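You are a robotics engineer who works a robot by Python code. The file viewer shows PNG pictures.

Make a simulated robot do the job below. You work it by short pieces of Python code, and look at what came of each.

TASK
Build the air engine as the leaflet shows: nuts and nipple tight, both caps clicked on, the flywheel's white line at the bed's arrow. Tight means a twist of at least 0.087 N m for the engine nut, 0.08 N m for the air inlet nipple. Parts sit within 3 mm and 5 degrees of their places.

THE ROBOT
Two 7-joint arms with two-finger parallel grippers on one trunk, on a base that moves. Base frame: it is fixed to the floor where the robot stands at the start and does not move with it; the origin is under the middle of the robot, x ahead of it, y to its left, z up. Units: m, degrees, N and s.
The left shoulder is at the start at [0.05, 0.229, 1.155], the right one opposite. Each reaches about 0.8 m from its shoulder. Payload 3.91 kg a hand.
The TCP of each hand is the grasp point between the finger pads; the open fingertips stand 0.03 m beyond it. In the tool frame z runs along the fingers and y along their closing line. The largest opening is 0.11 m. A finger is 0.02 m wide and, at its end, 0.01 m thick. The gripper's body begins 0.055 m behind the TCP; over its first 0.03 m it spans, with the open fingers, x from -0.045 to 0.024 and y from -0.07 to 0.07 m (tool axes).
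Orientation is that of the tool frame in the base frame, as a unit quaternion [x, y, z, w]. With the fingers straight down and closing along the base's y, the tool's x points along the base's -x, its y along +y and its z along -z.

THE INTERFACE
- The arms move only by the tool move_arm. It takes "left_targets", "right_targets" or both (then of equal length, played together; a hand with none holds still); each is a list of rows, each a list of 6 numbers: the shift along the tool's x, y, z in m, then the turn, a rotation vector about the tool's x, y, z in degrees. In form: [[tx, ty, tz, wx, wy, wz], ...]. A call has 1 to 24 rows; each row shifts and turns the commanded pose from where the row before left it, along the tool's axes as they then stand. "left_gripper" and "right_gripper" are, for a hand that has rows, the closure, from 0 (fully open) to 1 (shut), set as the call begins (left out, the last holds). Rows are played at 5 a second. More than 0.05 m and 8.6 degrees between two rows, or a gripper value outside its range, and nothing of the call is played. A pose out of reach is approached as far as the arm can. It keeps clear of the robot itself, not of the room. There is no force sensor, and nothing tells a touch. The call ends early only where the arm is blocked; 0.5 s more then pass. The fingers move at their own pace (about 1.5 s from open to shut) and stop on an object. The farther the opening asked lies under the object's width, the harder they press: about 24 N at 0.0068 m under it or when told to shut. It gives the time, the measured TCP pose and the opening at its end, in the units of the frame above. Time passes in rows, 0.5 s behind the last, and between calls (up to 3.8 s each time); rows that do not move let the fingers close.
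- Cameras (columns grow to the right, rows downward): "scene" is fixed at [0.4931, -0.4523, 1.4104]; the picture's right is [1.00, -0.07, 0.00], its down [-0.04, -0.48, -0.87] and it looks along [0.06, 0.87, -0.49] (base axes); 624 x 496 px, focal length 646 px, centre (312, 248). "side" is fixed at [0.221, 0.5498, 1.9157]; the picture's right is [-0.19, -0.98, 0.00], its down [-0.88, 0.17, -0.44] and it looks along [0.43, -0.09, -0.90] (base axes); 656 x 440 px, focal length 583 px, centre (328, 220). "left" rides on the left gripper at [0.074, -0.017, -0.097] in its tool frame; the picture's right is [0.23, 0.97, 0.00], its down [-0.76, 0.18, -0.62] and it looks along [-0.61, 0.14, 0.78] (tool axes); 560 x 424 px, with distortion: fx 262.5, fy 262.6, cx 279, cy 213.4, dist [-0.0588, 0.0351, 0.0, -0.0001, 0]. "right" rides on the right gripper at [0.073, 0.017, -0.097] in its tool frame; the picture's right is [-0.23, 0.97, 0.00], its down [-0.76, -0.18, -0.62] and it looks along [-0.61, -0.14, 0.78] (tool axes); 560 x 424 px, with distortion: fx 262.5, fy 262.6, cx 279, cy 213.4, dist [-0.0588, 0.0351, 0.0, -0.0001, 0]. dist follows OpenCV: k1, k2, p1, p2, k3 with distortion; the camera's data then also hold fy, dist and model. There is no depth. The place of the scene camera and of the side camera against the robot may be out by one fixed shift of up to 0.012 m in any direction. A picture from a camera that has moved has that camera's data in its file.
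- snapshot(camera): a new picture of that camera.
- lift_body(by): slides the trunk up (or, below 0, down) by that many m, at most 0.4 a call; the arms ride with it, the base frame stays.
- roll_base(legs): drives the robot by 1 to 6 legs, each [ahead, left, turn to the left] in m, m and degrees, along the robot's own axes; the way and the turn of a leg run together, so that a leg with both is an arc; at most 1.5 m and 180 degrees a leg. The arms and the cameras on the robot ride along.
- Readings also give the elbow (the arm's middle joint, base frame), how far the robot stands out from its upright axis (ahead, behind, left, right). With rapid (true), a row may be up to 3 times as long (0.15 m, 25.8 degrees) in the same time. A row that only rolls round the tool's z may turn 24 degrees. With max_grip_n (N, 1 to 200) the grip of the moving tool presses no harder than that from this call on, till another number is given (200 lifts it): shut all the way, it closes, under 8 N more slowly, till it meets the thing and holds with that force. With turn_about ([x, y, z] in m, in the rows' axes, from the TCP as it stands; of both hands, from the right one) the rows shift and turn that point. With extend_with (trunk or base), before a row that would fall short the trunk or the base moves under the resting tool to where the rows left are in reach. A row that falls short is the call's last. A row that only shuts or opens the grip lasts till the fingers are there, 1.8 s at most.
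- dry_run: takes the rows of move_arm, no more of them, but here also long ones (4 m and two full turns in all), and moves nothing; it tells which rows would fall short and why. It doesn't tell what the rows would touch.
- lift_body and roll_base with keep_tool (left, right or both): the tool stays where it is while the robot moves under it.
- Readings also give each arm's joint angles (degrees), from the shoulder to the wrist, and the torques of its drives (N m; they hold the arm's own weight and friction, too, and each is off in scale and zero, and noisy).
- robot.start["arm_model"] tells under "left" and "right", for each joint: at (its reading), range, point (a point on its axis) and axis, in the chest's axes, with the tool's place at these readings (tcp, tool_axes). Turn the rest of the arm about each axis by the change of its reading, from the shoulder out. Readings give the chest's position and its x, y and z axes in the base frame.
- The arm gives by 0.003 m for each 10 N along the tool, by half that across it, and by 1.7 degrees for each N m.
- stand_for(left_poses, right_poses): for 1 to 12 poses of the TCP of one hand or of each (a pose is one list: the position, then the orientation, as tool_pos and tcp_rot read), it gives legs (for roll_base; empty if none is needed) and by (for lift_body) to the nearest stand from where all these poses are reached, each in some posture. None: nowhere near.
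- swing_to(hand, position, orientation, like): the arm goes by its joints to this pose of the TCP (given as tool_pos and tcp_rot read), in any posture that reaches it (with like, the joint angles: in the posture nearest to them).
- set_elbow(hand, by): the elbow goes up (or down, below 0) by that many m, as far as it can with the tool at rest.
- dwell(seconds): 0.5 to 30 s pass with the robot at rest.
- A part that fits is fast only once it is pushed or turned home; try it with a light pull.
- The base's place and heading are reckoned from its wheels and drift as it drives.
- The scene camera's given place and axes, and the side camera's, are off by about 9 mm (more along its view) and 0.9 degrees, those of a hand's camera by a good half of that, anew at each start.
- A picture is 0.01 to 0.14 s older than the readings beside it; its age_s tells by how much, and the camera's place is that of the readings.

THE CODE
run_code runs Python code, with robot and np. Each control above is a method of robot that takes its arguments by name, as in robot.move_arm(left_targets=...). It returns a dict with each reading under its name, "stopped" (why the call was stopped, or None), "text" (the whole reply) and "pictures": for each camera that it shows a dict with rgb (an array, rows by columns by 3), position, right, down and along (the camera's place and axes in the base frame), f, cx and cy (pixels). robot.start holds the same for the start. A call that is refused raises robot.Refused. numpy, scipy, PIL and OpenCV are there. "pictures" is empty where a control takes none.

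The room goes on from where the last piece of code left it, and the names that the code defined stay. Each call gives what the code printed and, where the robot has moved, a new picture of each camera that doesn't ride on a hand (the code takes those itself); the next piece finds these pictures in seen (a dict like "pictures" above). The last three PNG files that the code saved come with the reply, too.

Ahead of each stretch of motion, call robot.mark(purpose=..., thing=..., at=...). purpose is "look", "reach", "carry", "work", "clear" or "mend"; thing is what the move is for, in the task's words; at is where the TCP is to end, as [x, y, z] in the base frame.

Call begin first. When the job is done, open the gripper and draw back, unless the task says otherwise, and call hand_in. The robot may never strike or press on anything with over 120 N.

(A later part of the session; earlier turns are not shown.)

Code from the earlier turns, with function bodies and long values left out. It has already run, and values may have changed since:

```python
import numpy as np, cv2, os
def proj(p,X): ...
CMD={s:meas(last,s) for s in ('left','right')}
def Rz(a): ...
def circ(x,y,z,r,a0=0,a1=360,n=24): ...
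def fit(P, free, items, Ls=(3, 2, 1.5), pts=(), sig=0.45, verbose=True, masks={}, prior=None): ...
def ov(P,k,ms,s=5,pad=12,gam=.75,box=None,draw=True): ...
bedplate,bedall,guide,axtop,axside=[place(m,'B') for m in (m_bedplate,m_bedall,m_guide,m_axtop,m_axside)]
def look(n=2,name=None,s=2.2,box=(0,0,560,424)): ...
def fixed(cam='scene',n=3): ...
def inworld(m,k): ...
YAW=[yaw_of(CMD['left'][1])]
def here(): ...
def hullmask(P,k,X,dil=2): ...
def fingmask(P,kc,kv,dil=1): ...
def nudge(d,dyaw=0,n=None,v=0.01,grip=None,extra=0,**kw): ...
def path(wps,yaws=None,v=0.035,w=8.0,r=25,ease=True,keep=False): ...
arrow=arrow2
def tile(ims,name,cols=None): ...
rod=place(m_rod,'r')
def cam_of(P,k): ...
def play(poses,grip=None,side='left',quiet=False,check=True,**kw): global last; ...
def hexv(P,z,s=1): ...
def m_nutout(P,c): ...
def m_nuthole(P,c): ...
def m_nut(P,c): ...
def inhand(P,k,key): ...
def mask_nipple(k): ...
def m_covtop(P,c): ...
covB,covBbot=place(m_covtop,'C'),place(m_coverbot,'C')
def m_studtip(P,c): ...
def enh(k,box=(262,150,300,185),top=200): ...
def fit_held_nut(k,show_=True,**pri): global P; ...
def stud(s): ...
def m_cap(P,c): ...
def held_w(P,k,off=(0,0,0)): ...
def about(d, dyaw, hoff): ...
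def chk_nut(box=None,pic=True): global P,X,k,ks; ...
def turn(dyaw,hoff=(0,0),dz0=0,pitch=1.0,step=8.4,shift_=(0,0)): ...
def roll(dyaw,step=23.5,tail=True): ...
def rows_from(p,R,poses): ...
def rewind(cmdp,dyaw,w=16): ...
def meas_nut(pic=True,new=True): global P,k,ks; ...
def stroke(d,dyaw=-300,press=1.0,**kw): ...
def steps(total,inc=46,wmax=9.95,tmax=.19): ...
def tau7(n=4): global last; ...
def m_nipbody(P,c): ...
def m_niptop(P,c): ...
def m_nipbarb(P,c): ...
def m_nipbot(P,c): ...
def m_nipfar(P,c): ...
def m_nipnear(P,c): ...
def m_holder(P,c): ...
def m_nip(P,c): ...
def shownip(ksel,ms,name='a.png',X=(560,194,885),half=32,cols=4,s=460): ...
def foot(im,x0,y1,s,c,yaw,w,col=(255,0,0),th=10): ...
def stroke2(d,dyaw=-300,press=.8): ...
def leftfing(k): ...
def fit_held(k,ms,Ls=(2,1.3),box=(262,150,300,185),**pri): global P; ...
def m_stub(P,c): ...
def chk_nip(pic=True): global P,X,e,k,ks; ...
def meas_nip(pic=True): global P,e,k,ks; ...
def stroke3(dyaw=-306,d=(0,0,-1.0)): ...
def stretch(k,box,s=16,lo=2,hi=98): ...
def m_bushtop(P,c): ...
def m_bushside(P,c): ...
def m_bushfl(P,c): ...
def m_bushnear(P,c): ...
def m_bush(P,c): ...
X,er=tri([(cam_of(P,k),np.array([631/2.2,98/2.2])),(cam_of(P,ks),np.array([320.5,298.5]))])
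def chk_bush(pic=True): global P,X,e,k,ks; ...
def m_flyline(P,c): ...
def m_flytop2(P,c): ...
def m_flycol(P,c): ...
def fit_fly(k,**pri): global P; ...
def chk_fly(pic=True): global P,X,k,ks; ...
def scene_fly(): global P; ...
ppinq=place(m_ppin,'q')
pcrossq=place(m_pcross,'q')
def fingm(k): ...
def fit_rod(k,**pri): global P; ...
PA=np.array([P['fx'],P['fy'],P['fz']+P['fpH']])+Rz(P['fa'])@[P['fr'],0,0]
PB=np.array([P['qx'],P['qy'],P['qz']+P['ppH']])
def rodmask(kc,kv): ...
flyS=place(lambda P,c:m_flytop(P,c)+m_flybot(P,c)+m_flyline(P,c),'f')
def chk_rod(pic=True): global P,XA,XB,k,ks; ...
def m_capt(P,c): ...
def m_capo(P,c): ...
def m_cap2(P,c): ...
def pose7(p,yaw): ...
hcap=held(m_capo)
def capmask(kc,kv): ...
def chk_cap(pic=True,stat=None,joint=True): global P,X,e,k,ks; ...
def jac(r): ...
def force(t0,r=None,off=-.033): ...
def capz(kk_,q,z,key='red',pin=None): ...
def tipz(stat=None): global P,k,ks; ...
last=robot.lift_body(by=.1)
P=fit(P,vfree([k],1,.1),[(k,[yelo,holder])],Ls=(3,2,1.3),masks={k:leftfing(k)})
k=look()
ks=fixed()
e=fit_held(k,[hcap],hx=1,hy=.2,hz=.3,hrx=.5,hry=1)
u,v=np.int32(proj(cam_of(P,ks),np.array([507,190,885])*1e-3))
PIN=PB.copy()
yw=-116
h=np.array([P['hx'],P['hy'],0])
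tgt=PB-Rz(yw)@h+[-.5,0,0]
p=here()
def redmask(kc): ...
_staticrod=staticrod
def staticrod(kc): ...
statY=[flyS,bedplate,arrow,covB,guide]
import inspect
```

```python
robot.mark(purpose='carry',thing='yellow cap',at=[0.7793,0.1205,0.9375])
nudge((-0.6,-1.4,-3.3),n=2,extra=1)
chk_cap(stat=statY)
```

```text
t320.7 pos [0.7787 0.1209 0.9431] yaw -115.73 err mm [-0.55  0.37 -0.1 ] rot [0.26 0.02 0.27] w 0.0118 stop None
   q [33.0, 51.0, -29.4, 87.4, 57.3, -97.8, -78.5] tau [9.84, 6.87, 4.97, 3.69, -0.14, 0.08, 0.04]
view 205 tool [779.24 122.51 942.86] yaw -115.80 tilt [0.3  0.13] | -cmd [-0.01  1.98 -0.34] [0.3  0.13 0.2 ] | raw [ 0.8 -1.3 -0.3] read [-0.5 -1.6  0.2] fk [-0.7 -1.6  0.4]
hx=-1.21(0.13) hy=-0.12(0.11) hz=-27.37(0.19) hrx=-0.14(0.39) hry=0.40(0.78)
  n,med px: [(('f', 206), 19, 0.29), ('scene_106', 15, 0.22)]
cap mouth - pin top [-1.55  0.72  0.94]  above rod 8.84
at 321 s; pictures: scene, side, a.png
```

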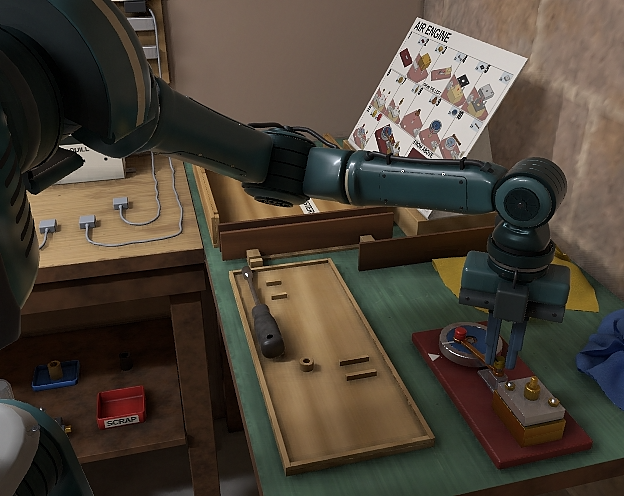

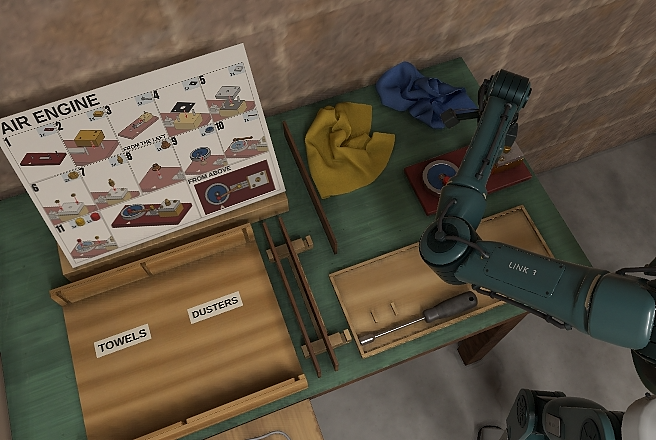

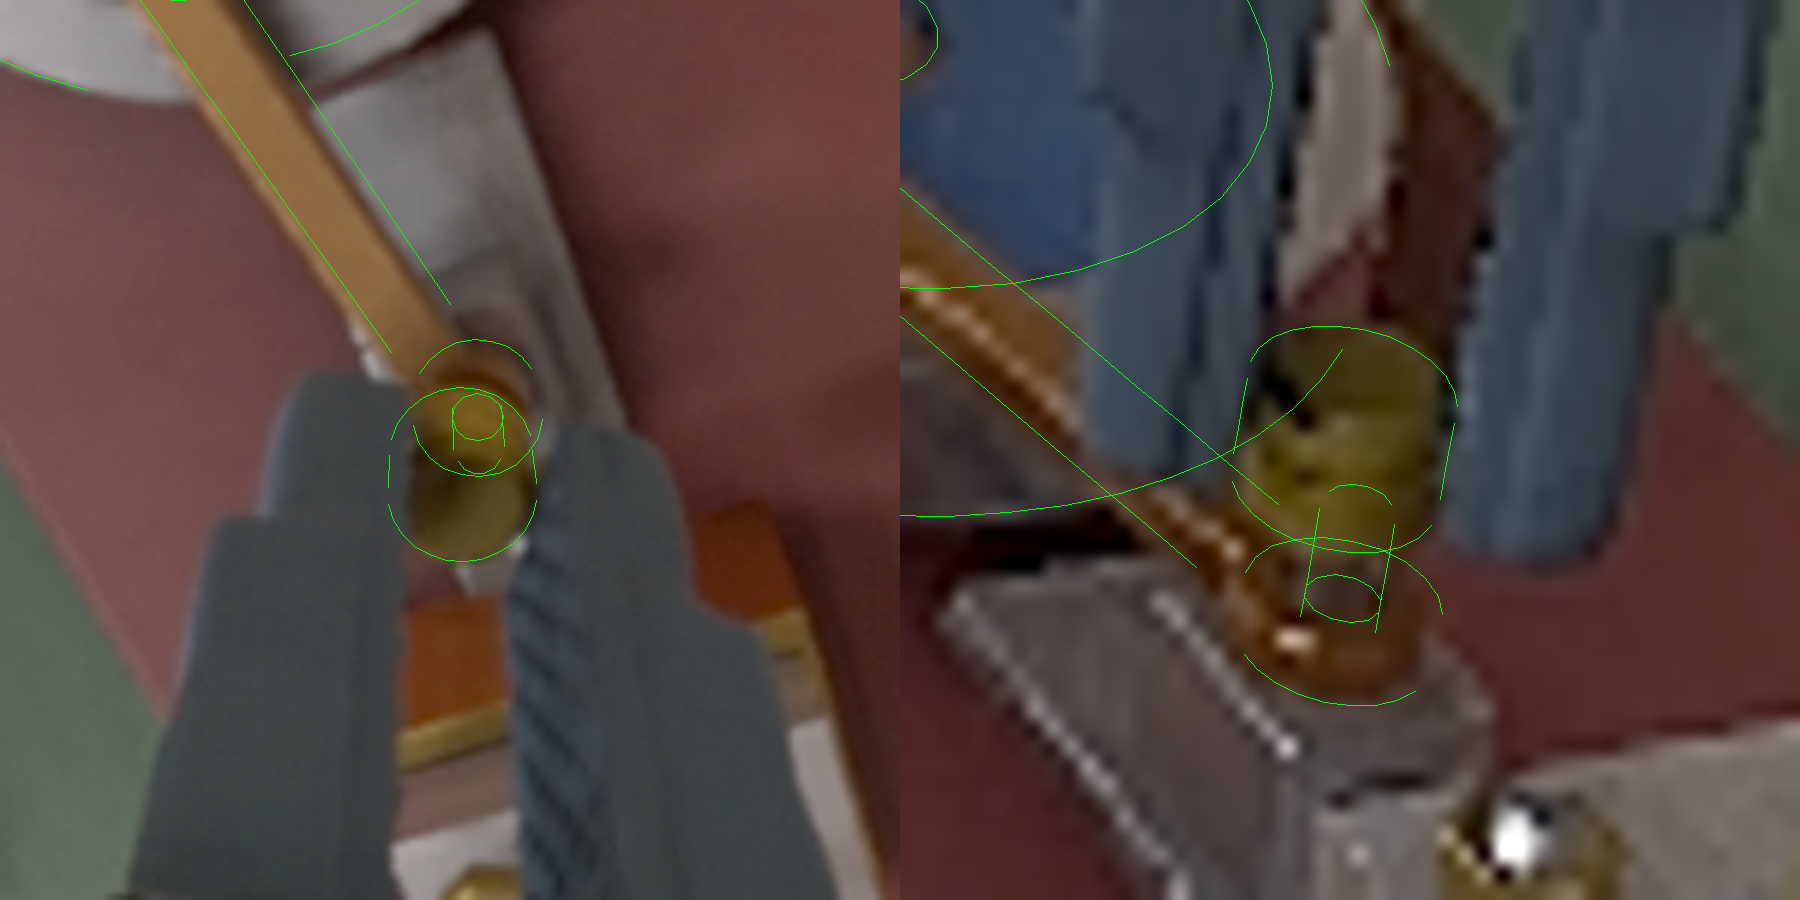

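```python
u,v=np.int32(proj(cam_of(P,ks),PIN*1e-3))
tile([ov(P,k,[],s=12,box=(245,115,320,190),gam=.65),ov(P,ks,[],s=22,box=(u-20,v-21,u+21,v+20),gam=.7)],'a.png')
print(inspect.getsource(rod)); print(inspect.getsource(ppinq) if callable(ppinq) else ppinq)
print({a:round(b,2) for a,b in P.items() if isinstance(a,str) and a[0] in 'rf'})
```

```text
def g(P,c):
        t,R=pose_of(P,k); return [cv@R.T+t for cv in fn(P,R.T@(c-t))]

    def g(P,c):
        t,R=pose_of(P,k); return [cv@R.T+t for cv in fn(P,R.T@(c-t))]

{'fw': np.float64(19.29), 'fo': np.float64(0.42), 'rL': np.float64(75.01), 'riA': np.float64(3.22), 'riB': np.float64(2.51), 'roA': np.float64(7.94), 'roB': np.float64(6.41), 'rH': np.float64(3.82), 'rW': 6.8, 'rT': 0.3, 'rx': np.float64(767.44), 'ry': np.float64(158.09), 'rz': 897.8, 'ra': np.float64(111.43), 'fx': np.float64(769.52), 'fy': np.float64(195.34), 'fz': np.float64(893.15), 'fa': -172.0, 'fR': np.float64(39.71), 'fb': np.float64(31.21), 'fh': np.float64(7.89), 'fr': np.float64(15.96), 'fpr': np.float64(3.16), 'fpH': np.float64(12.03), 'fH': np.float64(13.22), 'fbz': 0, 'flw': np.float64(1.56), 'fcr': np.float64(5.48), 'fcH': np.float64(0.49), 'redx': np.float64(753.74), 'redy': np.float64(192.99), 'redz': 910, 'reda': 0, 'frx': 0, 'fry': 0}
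at 321 s; pictures: a.png
```

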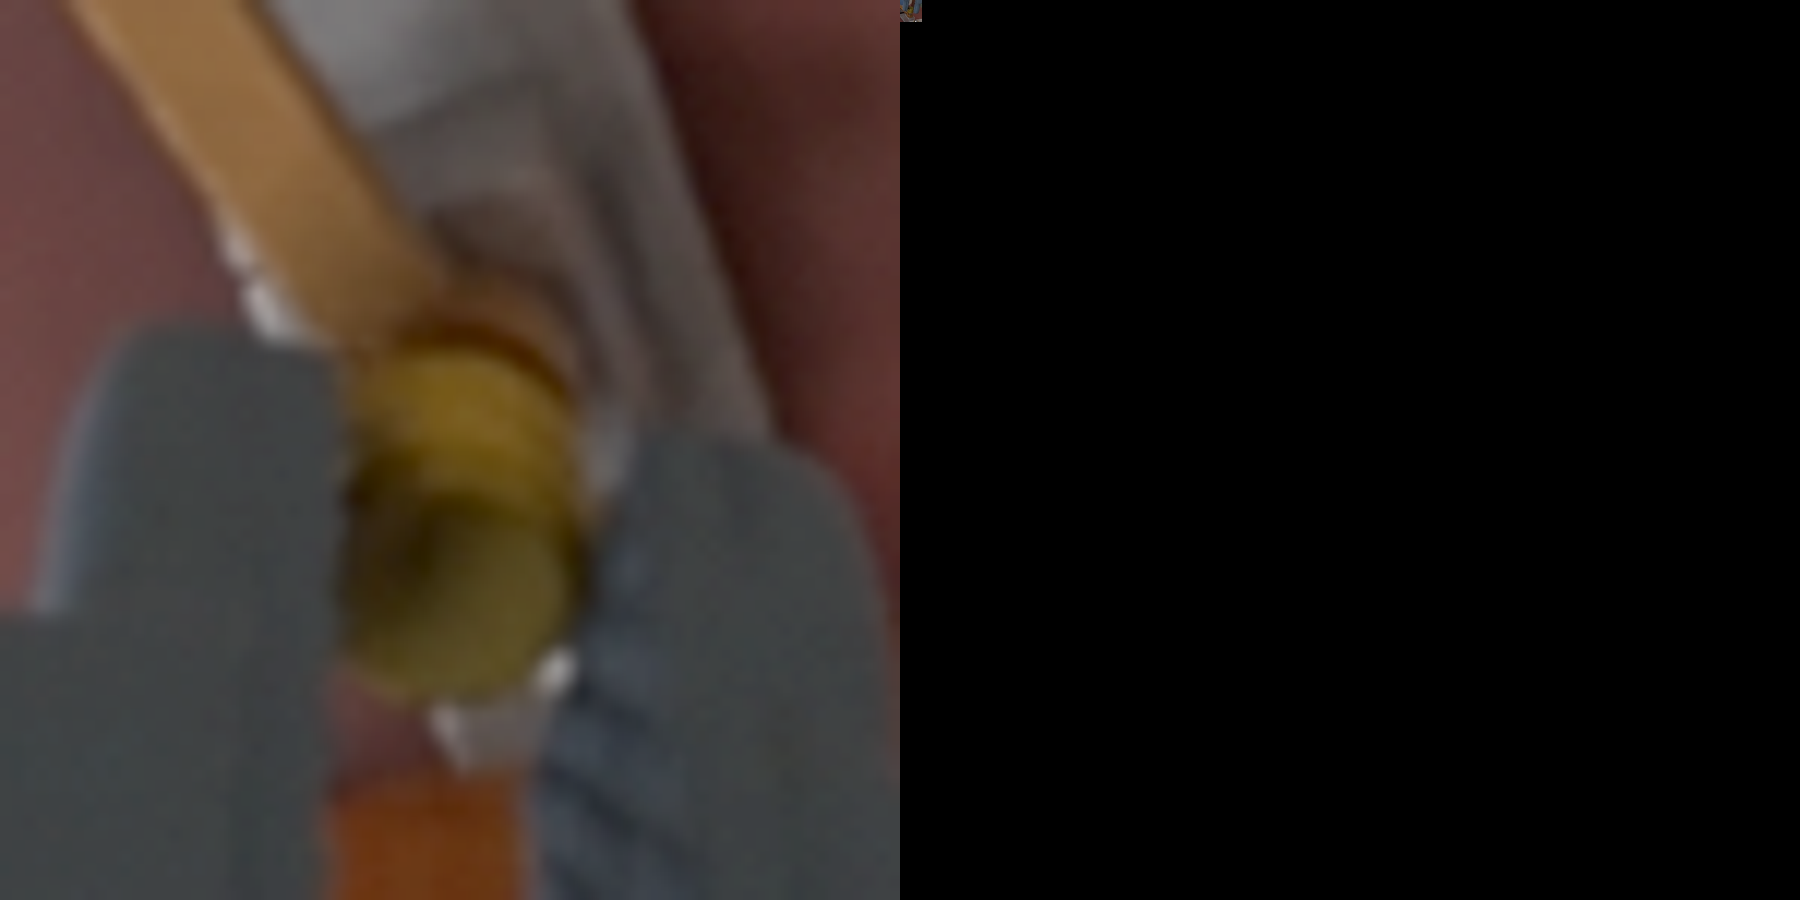

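```python
Q=fit(P,dict(rx=1.5,ry=.4,ra=1.5),[(k,[rod])],Ls=(3,2,1.3),masks={k:capmask(k,k)})
a=np.radians(Q['ra']); B=np.array([Q['rx'],Q['ry']])-Q['rL']/2*np.array([np.cos(a),np.sin(a)]); print('eye B',B,'cap mouth',X)
Q2=fit(P,dict(rx=1.5,ry=.4,ra=1.5),[(ks,[rod])],Ls=(2,1.3),masks={ks:fingmask(P,ks,k,0)})
a=np.radians(Q2['ra']); B2=np.array([Q2['rx'],Q2['ry']])-Q2['rL']/2*np.array([np.cos(a),np.sin(a)]); print('eye B scene',B2)
u,v=np.int32(proj(cam_of(P,ks),PIN*1e-3))
tile([ov(Q,k,[rod,inworld(hcap,k)],s=6,box=(205,80,355,230),gam=.65),ov(P,ks,[],s=18,box=(u-25,v-27,u+25,v+23))],'a.png')
```

```text
rx=766.19(0.07) ry=158.28(0.10) ra=111.07(0.14)
  n,med px: [(205, 48, 0.26)]
eye B [779.6737 123.2809] cap mouth [779.5855 123.9086 906.6397]
rx=766.90(0.14) ry=158.42(0.17) ra=110.19(0.27)
  n,med px: [('scene_106', 85, 0.27)]
eye B scene [779.8468 123.2223]
at 321 s; pictures: a.png
```

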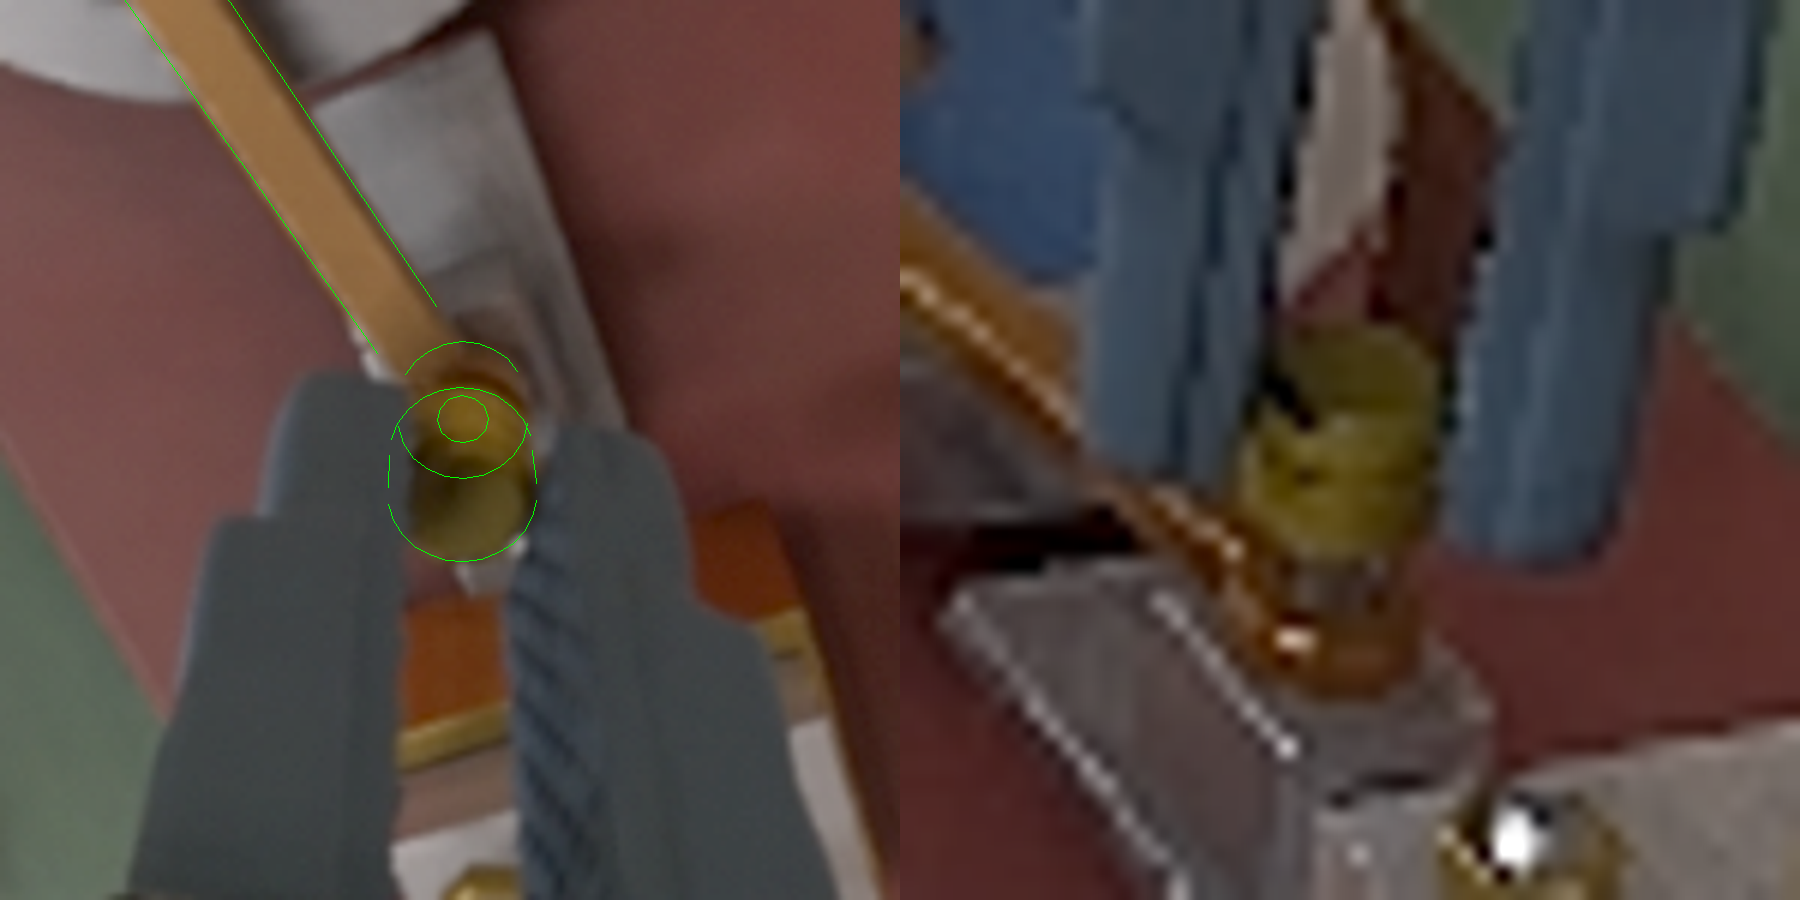

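```python
PIN=np.array([779.8,123.2,905.7]); 
for a in ('rx','ry','ra'): P[a]=(Q[a]+Q2[a])/2
T0=np.array(last['left_joint torques'])
p,R=CMD['left']
play([(p+np.array([0.05,-.5,-.8])*1e-3,R),(p+np.array([.1,-.6,-3])*1e-3,R),(p+np.array([.1,-.6,-5.5])*1e-3,R),(p+np.array([.1,-.6,-5.5])*1e-3,R)])
force(T0,off=-.03)
chk_cap(stat=statY)
```

```text
t321.7 pos [0.7787 0.1212 0.9389] yaw -115.73 err mm [-0.65  1.27  1.2 ] rot [0.19 0.12 0.27] w 0.0118 stop None
   q [32.8, 50.7, -29.6, 87.0, 56.9, -97.2, -78.6] tau [9.99, 6.51, 5.01, 3.59, -0.1, 0.04, 0.03]
force on the world [-0.2 -0.1  0.1] resid [ 0.15 -0.3   0.05 -0.16 -0.01 -0.02 -0.01]
view 207 tool [779.22 121.95 938.34] yaw -115.72 tilt [0.21 0.16] | -cmd [-0.13  2.02  0.64] [0.21 0.16 0.28] | raw [-0.6 -1.  -0.7] read [-0.5 -0.8  0.6] fk [-0.1 -1.9  0.6]
hx=-1.12(0.14) hy=-0.11(0.11) hz=-27.49(0.19) hrx=-0.15(0.39) hry=0.56(0.78)
  n,med px: [(('f', 208), 19, 0.36), ('scene_107', 16, 0.24)]
cap mouth - pin top [-0.27  0.03 -3.7 ]  above rod 4.2
at 322 s; pictures: scene, side, a.png
```

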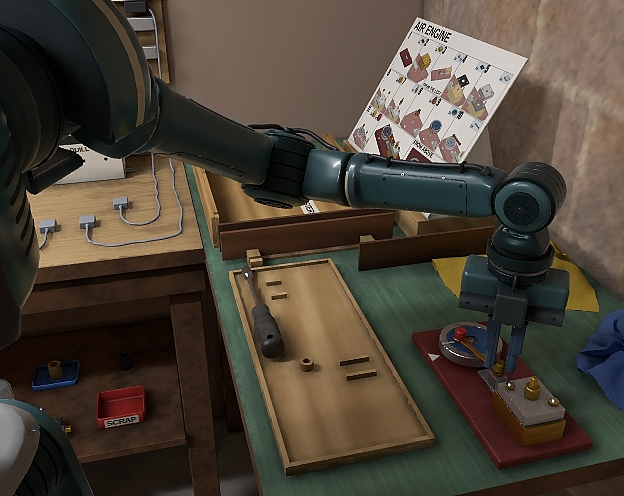

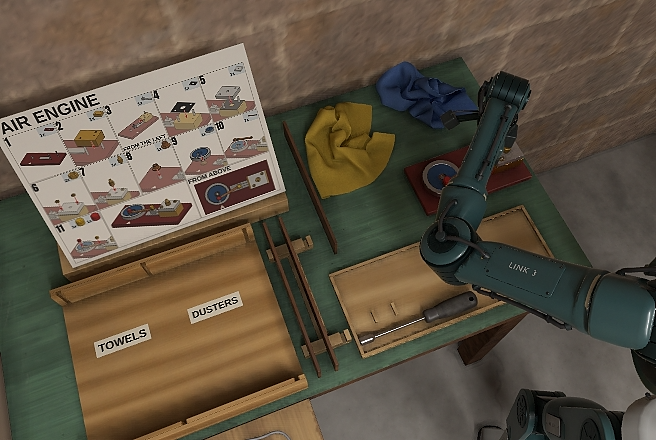

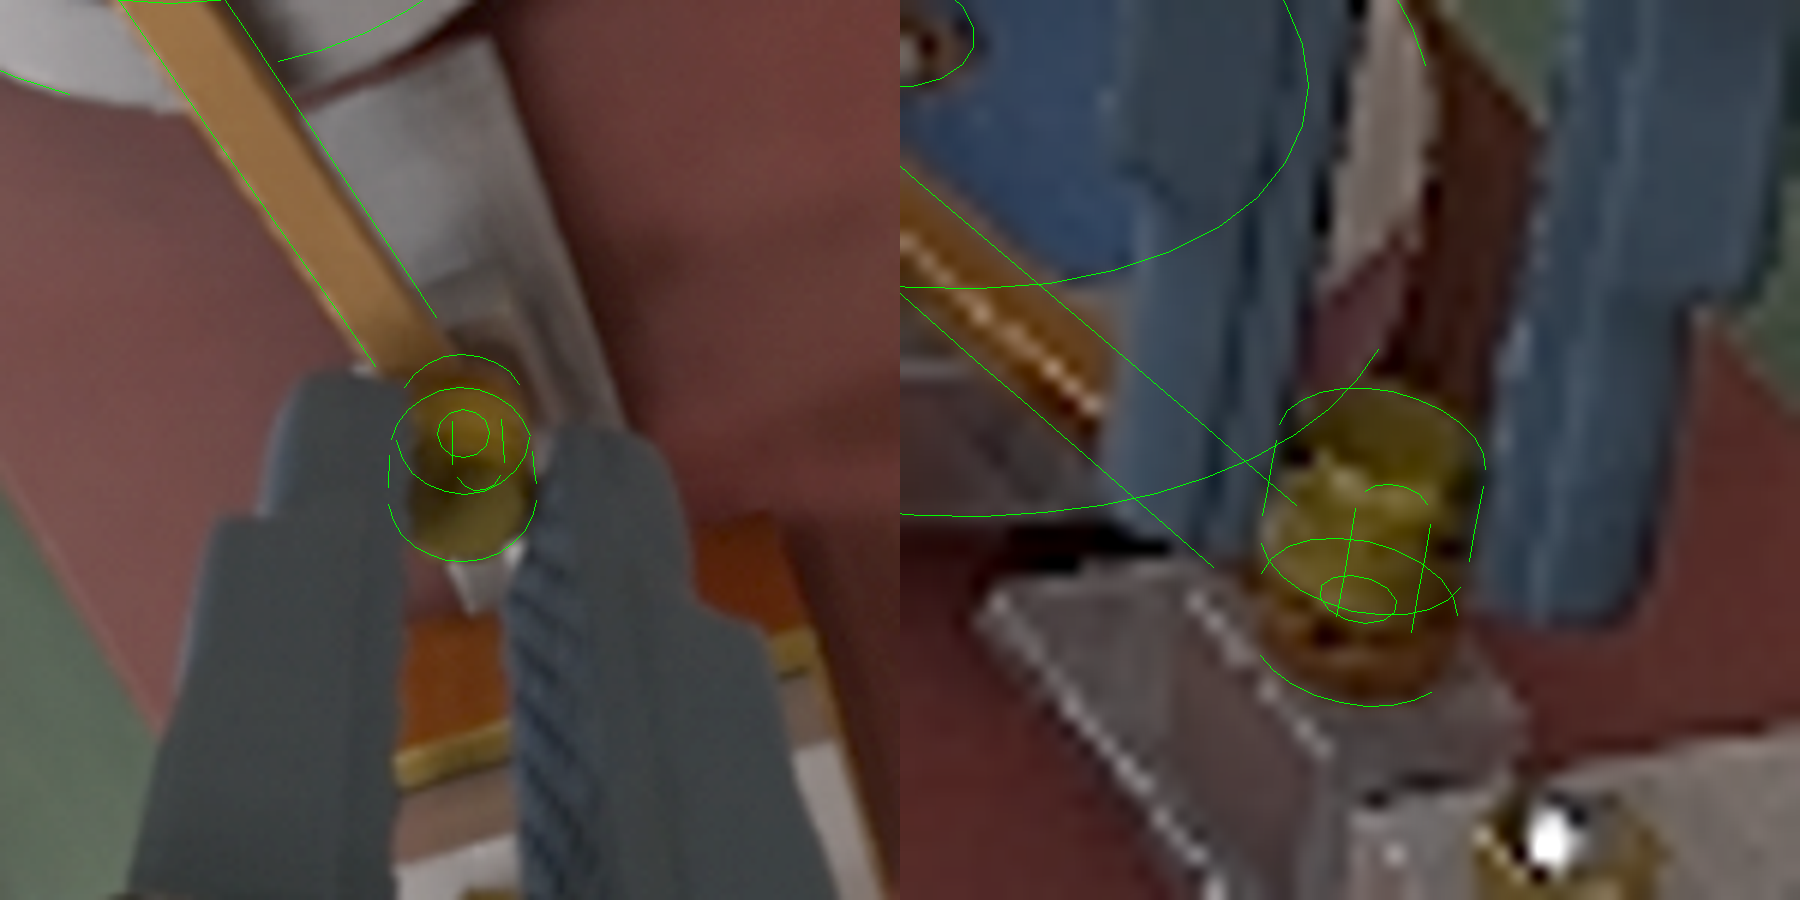

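```python
robot.mark(purpose='work',thing='yellow cap',at=[0.7793,0.1205,0.9355])
T1=np.array(last['left_joint torques'])
nudge((0,0,-6),n=3,extra=1)
force(T1,off=-.03)
chk_cap(stat=statY)
capz(k,ks,911,key='yel')
```

```text
t322.5 pos [0.7794 0.1206 0.9365] yaw -115.73 err mm [0.05 0.67 4.8 ] rot [ 0.16 -0.04  0.27] w 0.0118 stop None
   q [32.7, 50.5, -29.7, 86.6, 56.7, -96.9, -78.8] tau [7.26, 4.91, 2.86, 1.74, -0.16, 0.53, -0.03]
force on the world [ 2.1 -0.9 -9.5] resid [ 0.42  0.02 -0.05 -0.44  0.04 -0.   -0.06]
view 209 tool [779.42 121.92 937.08] yaw -115.73 tilt [ 0.21 -0.01] | -cmd [0.07 1.99 5.38] [ 0.21 -0.01  0.27] | raw [-0.3 -0.6 -0.3] read [-0.  -1.3 -0.6] fk [-1.2 -1.4 -0.5]
hx=-1.17(0.13) hy=-0.17(0.10) hz=-27.42(0.17) hrx=-0.16(0.39) hry=0.82(0.78)
  n,med px: [(('f', 210), 19, 0.24), ('scene_108', 15, 0.22)]
cap mouth - pin top [ 0.01  0.11 -4.88]  above rod 3.02
cap top by the scene camera 910.21
at 323 s; pictures: scene, side, a.png
```

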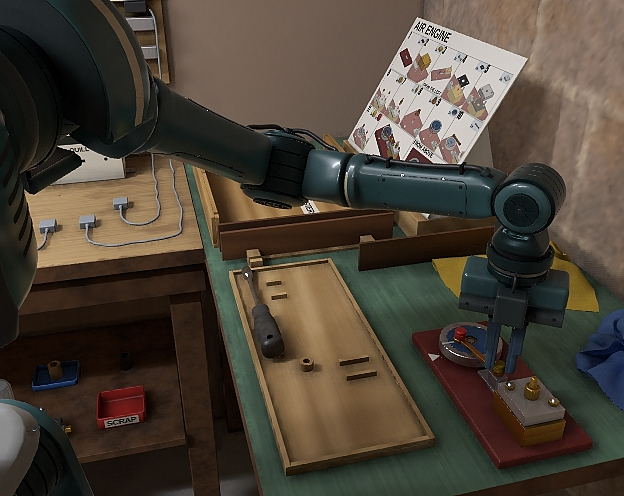

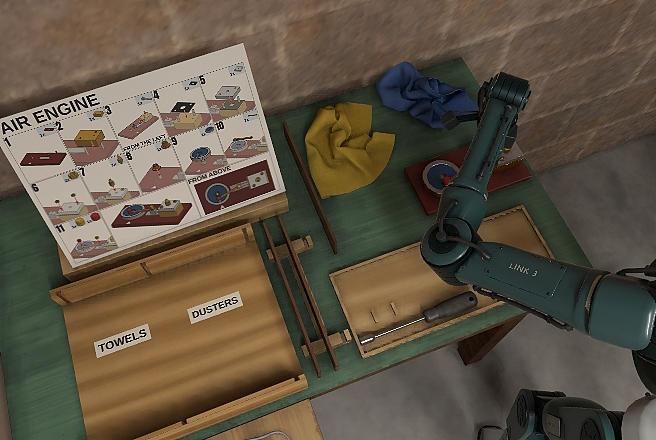

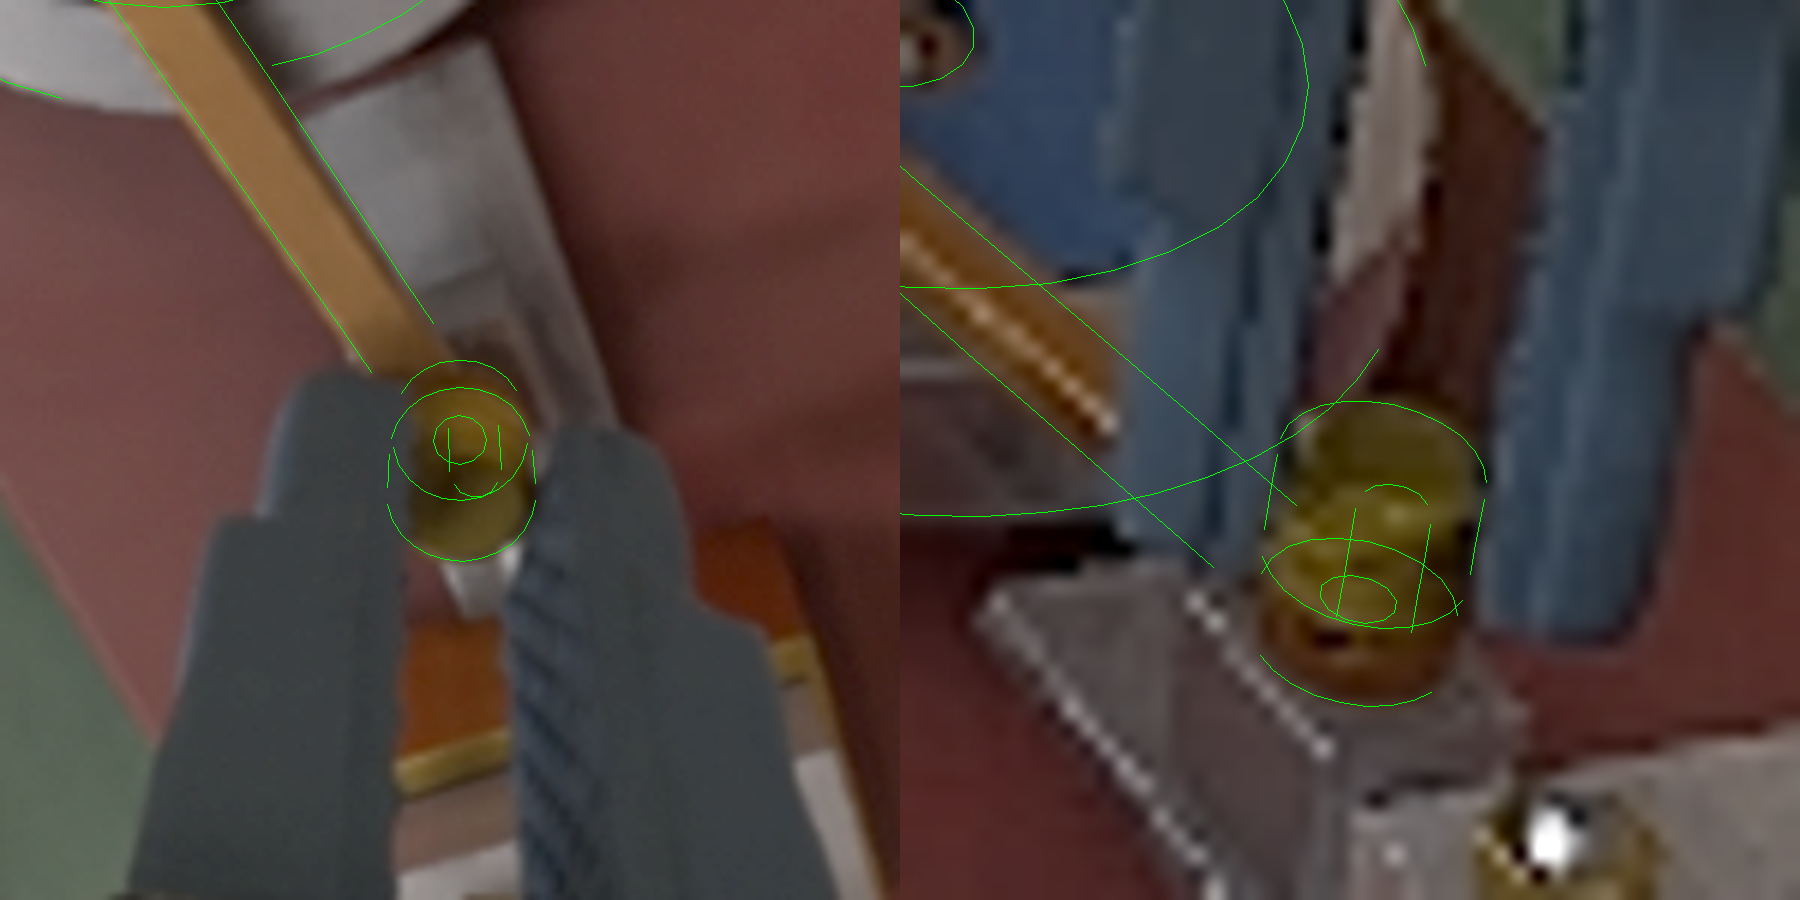

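```python
kA,ksA=k,ks
nudge((0,0,-4),n=2,extra=1)
force(T1,off=-.03)
chk_cap(stat=statY)
capz(k,ks,909.5,key='yel')
```

```text
t323.2 pos [0.7796 0.1204 0.9365] yaw -115.73 err mm [0.25 0.47 8.8 ] rot [0.35 0.08 0.27] w 0.0118 stop None
   q [33.0, 50.3, -29.9, 86.3, 56.5, -97.0, -78.9] tau [6.18, 3.73, 1.85, 1.52, -0.07, 1.1, 0.0]
force on the world [  3.9  -2.7 -14. ] resid [ 0.42  0.24 -0.2  -0.3   0.04  0.01 -0.03]
view 211 tool [779.66 121.68 936.94] yaw -115.71 tilt [0.45 0.08] | -cmd [0.31 1.75 9.24] [0.45 0.08 0.29] | raw [-0.4 -0.   0. ] read [-0.1 -1.3 -0.4] fk [-0.2 -0.1  0.1]
hx=-1.24(0.13) hy=-0.15(0.10) hz=-27.31(0.17) hrx=-0.15(0.39) hry=1.06(0.78)
  n,med px: [(('f', 212), 19, 0.22), ('scene_109', 15, 0.15)]
cap mouth - pin top [ 0.26  0.1  -4.9 ]  above rod 3.0
cap top by the scene camera 910.02
at 323 s; pictures: scene, side, a.png
```

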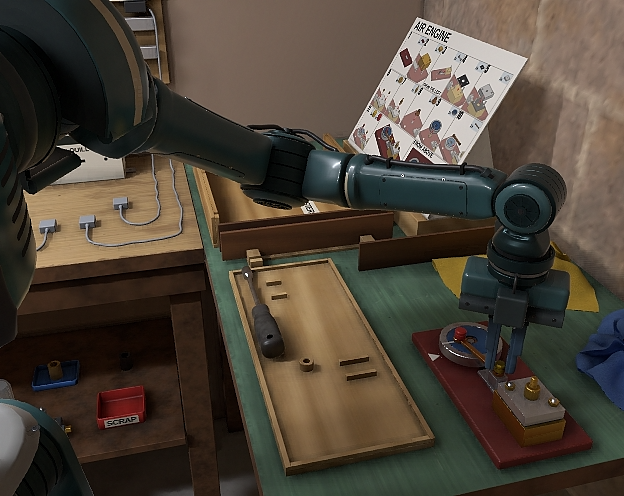

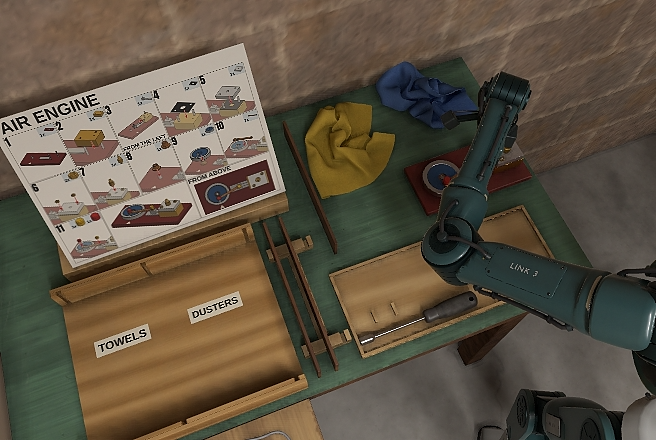

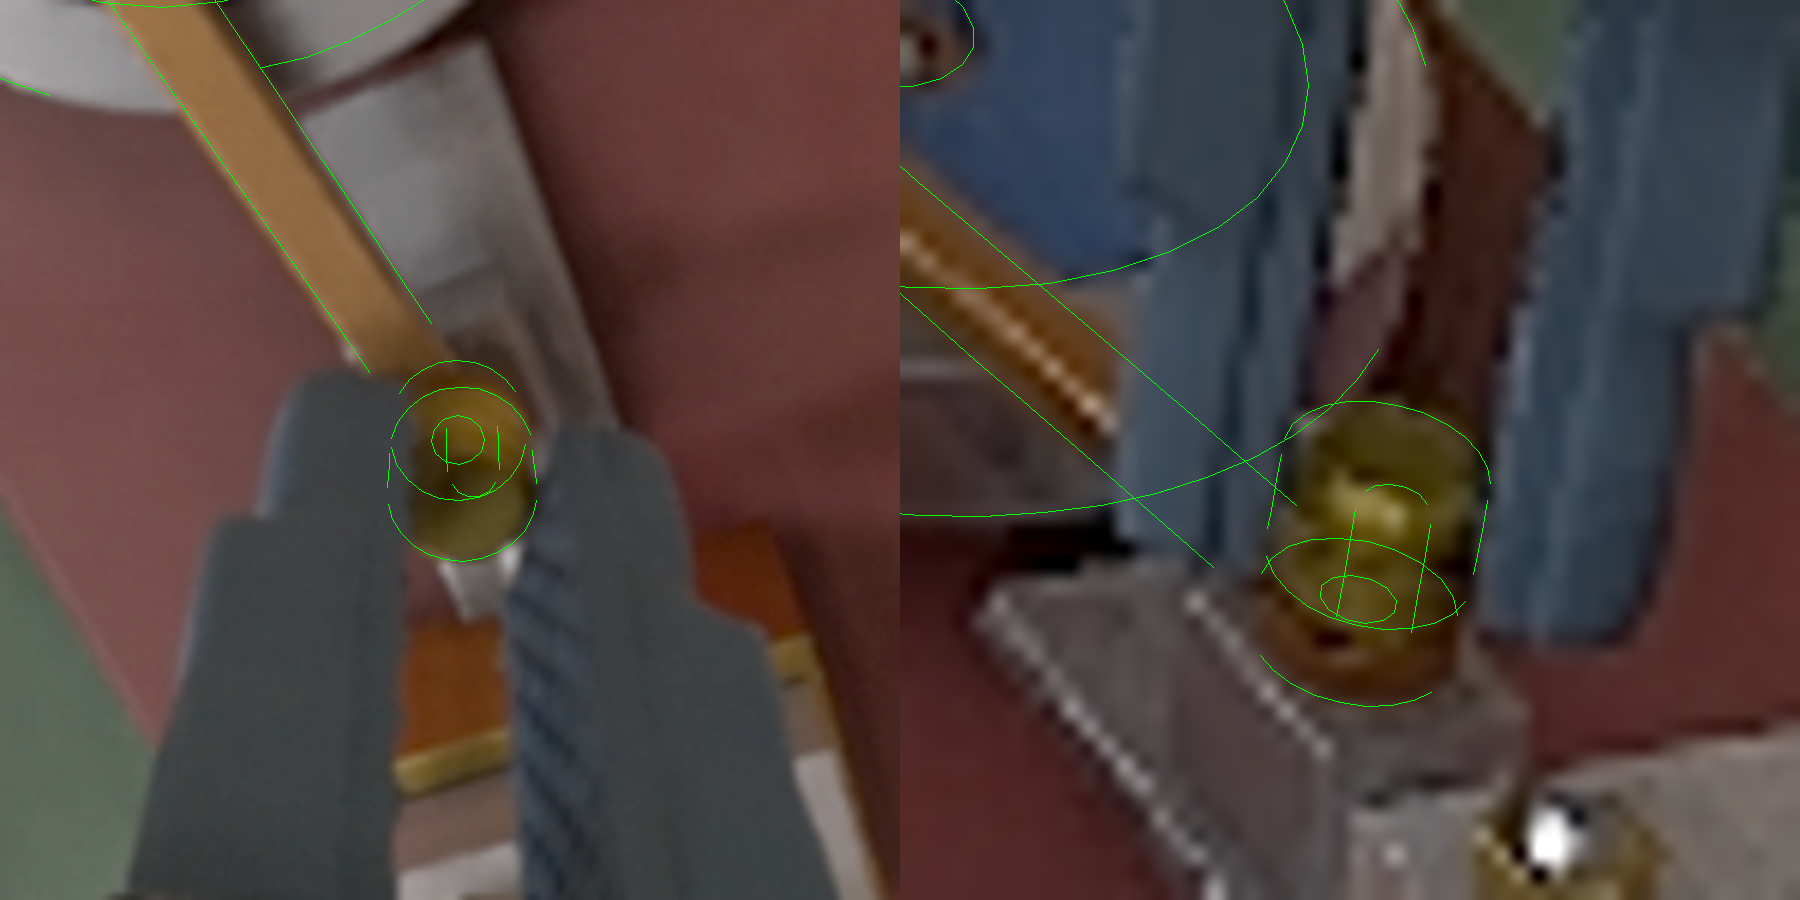

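```python
kB,ksB=k,ks
nudge((0,0,-2.5),n=1,extra=1)
force(T1,off=-.03)
chk_cap(stat=statY)
capz(k,ks,909.5,key='yel')
```

```text
t323.7 pos [0.7797 0.1203 0.9364] yaw -115.73 err mm [ 0.35  0.37 11.2 ] rot [0.26 0.02 0.27] w 0.0118 stop None
   q [33.0, 50.2, -29.9, 86.1, 56.4, -96.9, -78.9] tau [4.56, 2.41, 0.69, 0.63, -0.16, 1.35, 0.0]
force on the world [  5.1  -3.2 -19.4] resid [ 0.6  -0.19 -0.18 -0.38  0.02 -0.02 -0.03]
view 213 tool [779.8  121.57 936.89] yaw -115.73 tilt [ 0.45 -0.01] | -cmd [ 0.45  1.65 11.69] [ 0.45 -0.01  0.27] | raw [-0.4  0.   0. ] read [-0.1 -1.3 -0.5] fk [-0.3 -1.  -0.1]
hx=-1.25(0.13) hy=-0.17(0.10) hz=-27.28(0.17) hrx=-0.16(0.39) hry=1.28(0.77)
  n,med px: [(('f', 214), 19, 0.21), ('scene_110', 14, 0.13)]
cap mouth - pin top [ 0.46  0.05 -4.92]  above rod 2.98
cap top by the scene camera 910.18
at 324 s; pictures: scene, side, a.png
```

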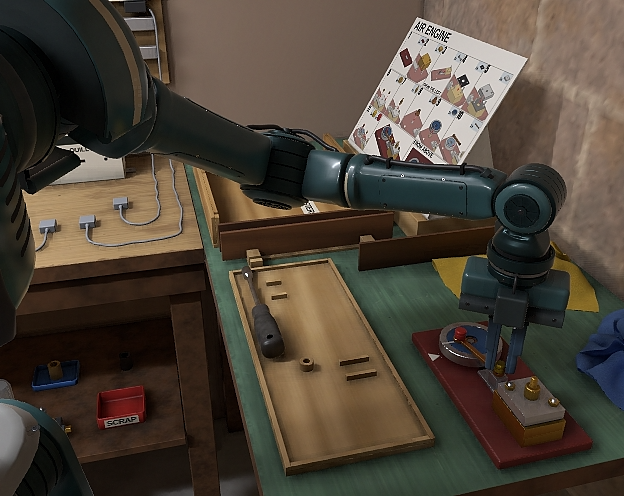

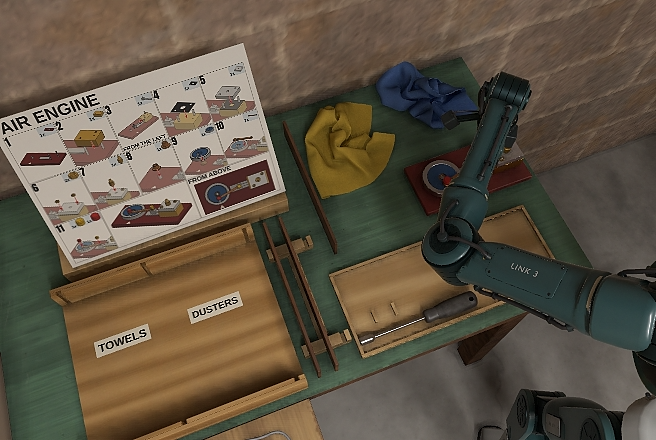

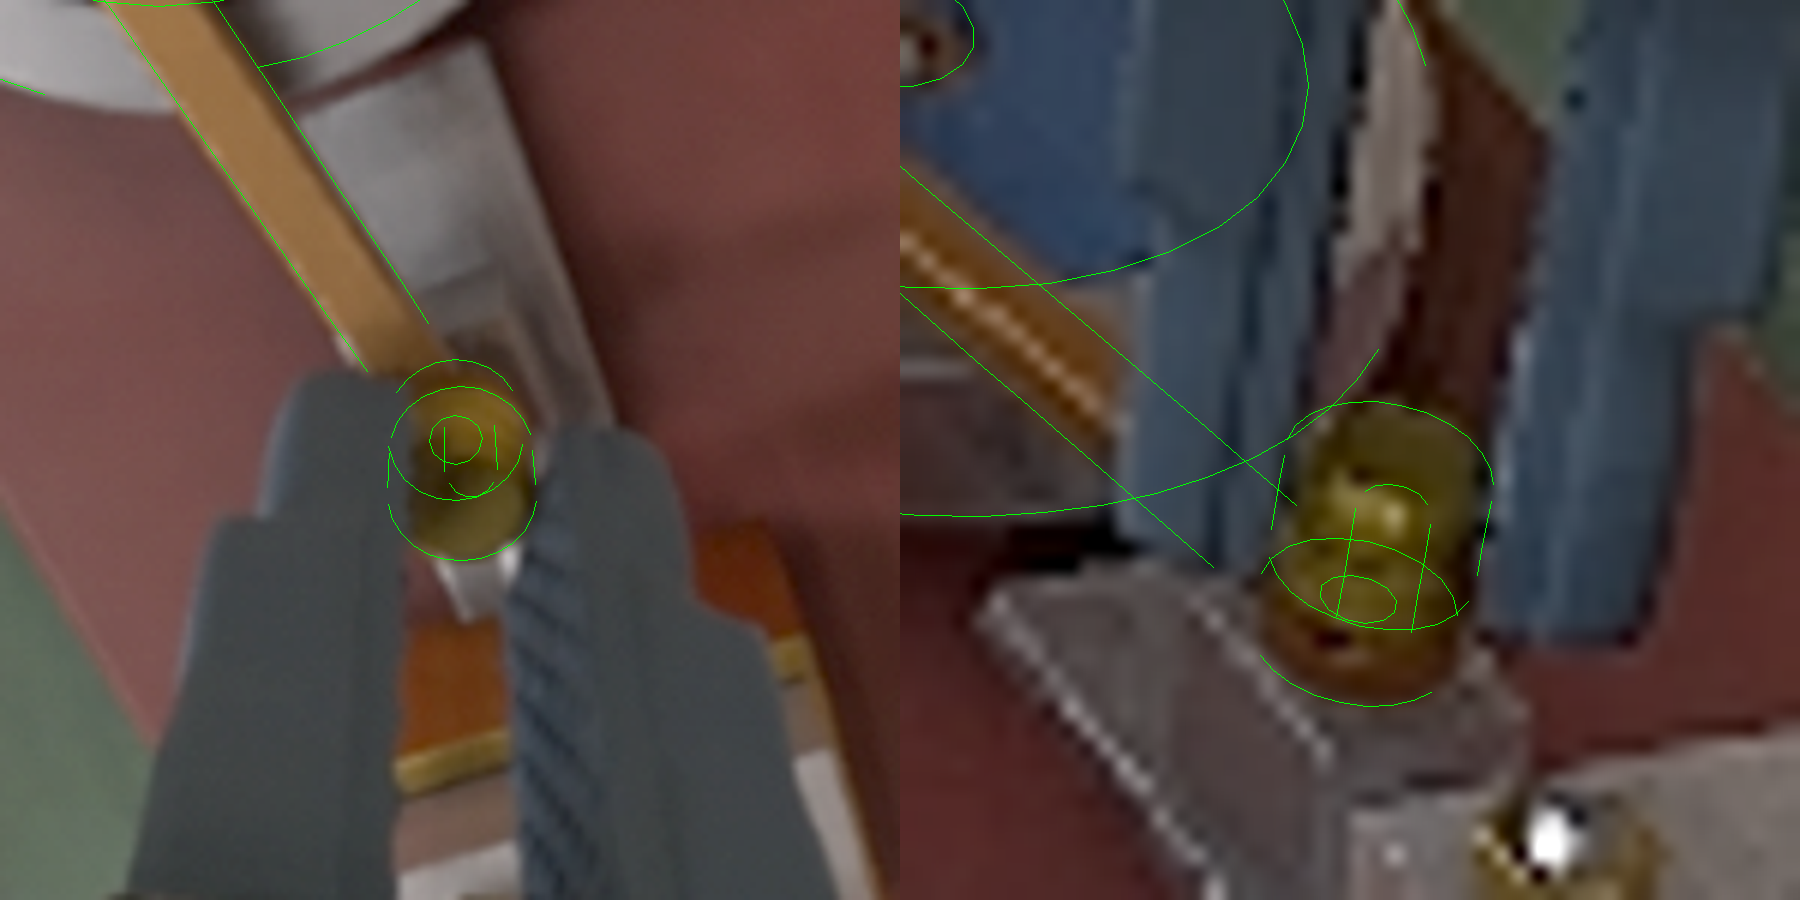

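```python
kC,ksC=k,ks
z=here()[2]
nudge((0,0,939.8-z),n=4,extra=2)
force(T1,off=-.03)
chk_cap(stat=statY)
capz(k,ks,910,key='yel')
```

```text
t325.0 pos [0.7788 0.1189 0.9403] yaw -115.73 err mm [-0.55 -1.03  0.5 ] rot [0.39 0.24 0.27] w 0.0118 stop None
   q [33.0, 50.6, -29.8, 87.3, 56.8, -97.5, -78.2] tau [11.27, 6.2, 5.88, 4.34, 0.23, 0.18, -0.03]
force on the world [-0.4 -1.5  3.1] resid [-0.1   0.07  0.16 -0.16  0.03  0.01 -0.06]
view 215 tool [779.14 120.26 938.86] yaw -115.71 tilt [0.42 0.19] | -cmd [-0.21  0.33 -0.94] [0.42 0.19 0.29] | raw [-0.2 -0.8 -1. ] read [-0.3 -1.4  1.4] fk [-0.5 -1.2  1.4]
hx=-1.16(0.14) hy=-0.10(0.10) hz=-27.46(0.18) hrx=-0.15(0.39) hry=1.48(0.78)
  n,med px: [(('f', 216), 19, 0.36), ('scene_111', 15, 0.21)]
cap mouth - pin top [-0.29 -1.36 -3.14]  above rod 4.76
cap top by the scene camera 910.68
at 325 s; pictures: scene, side, a.png
```

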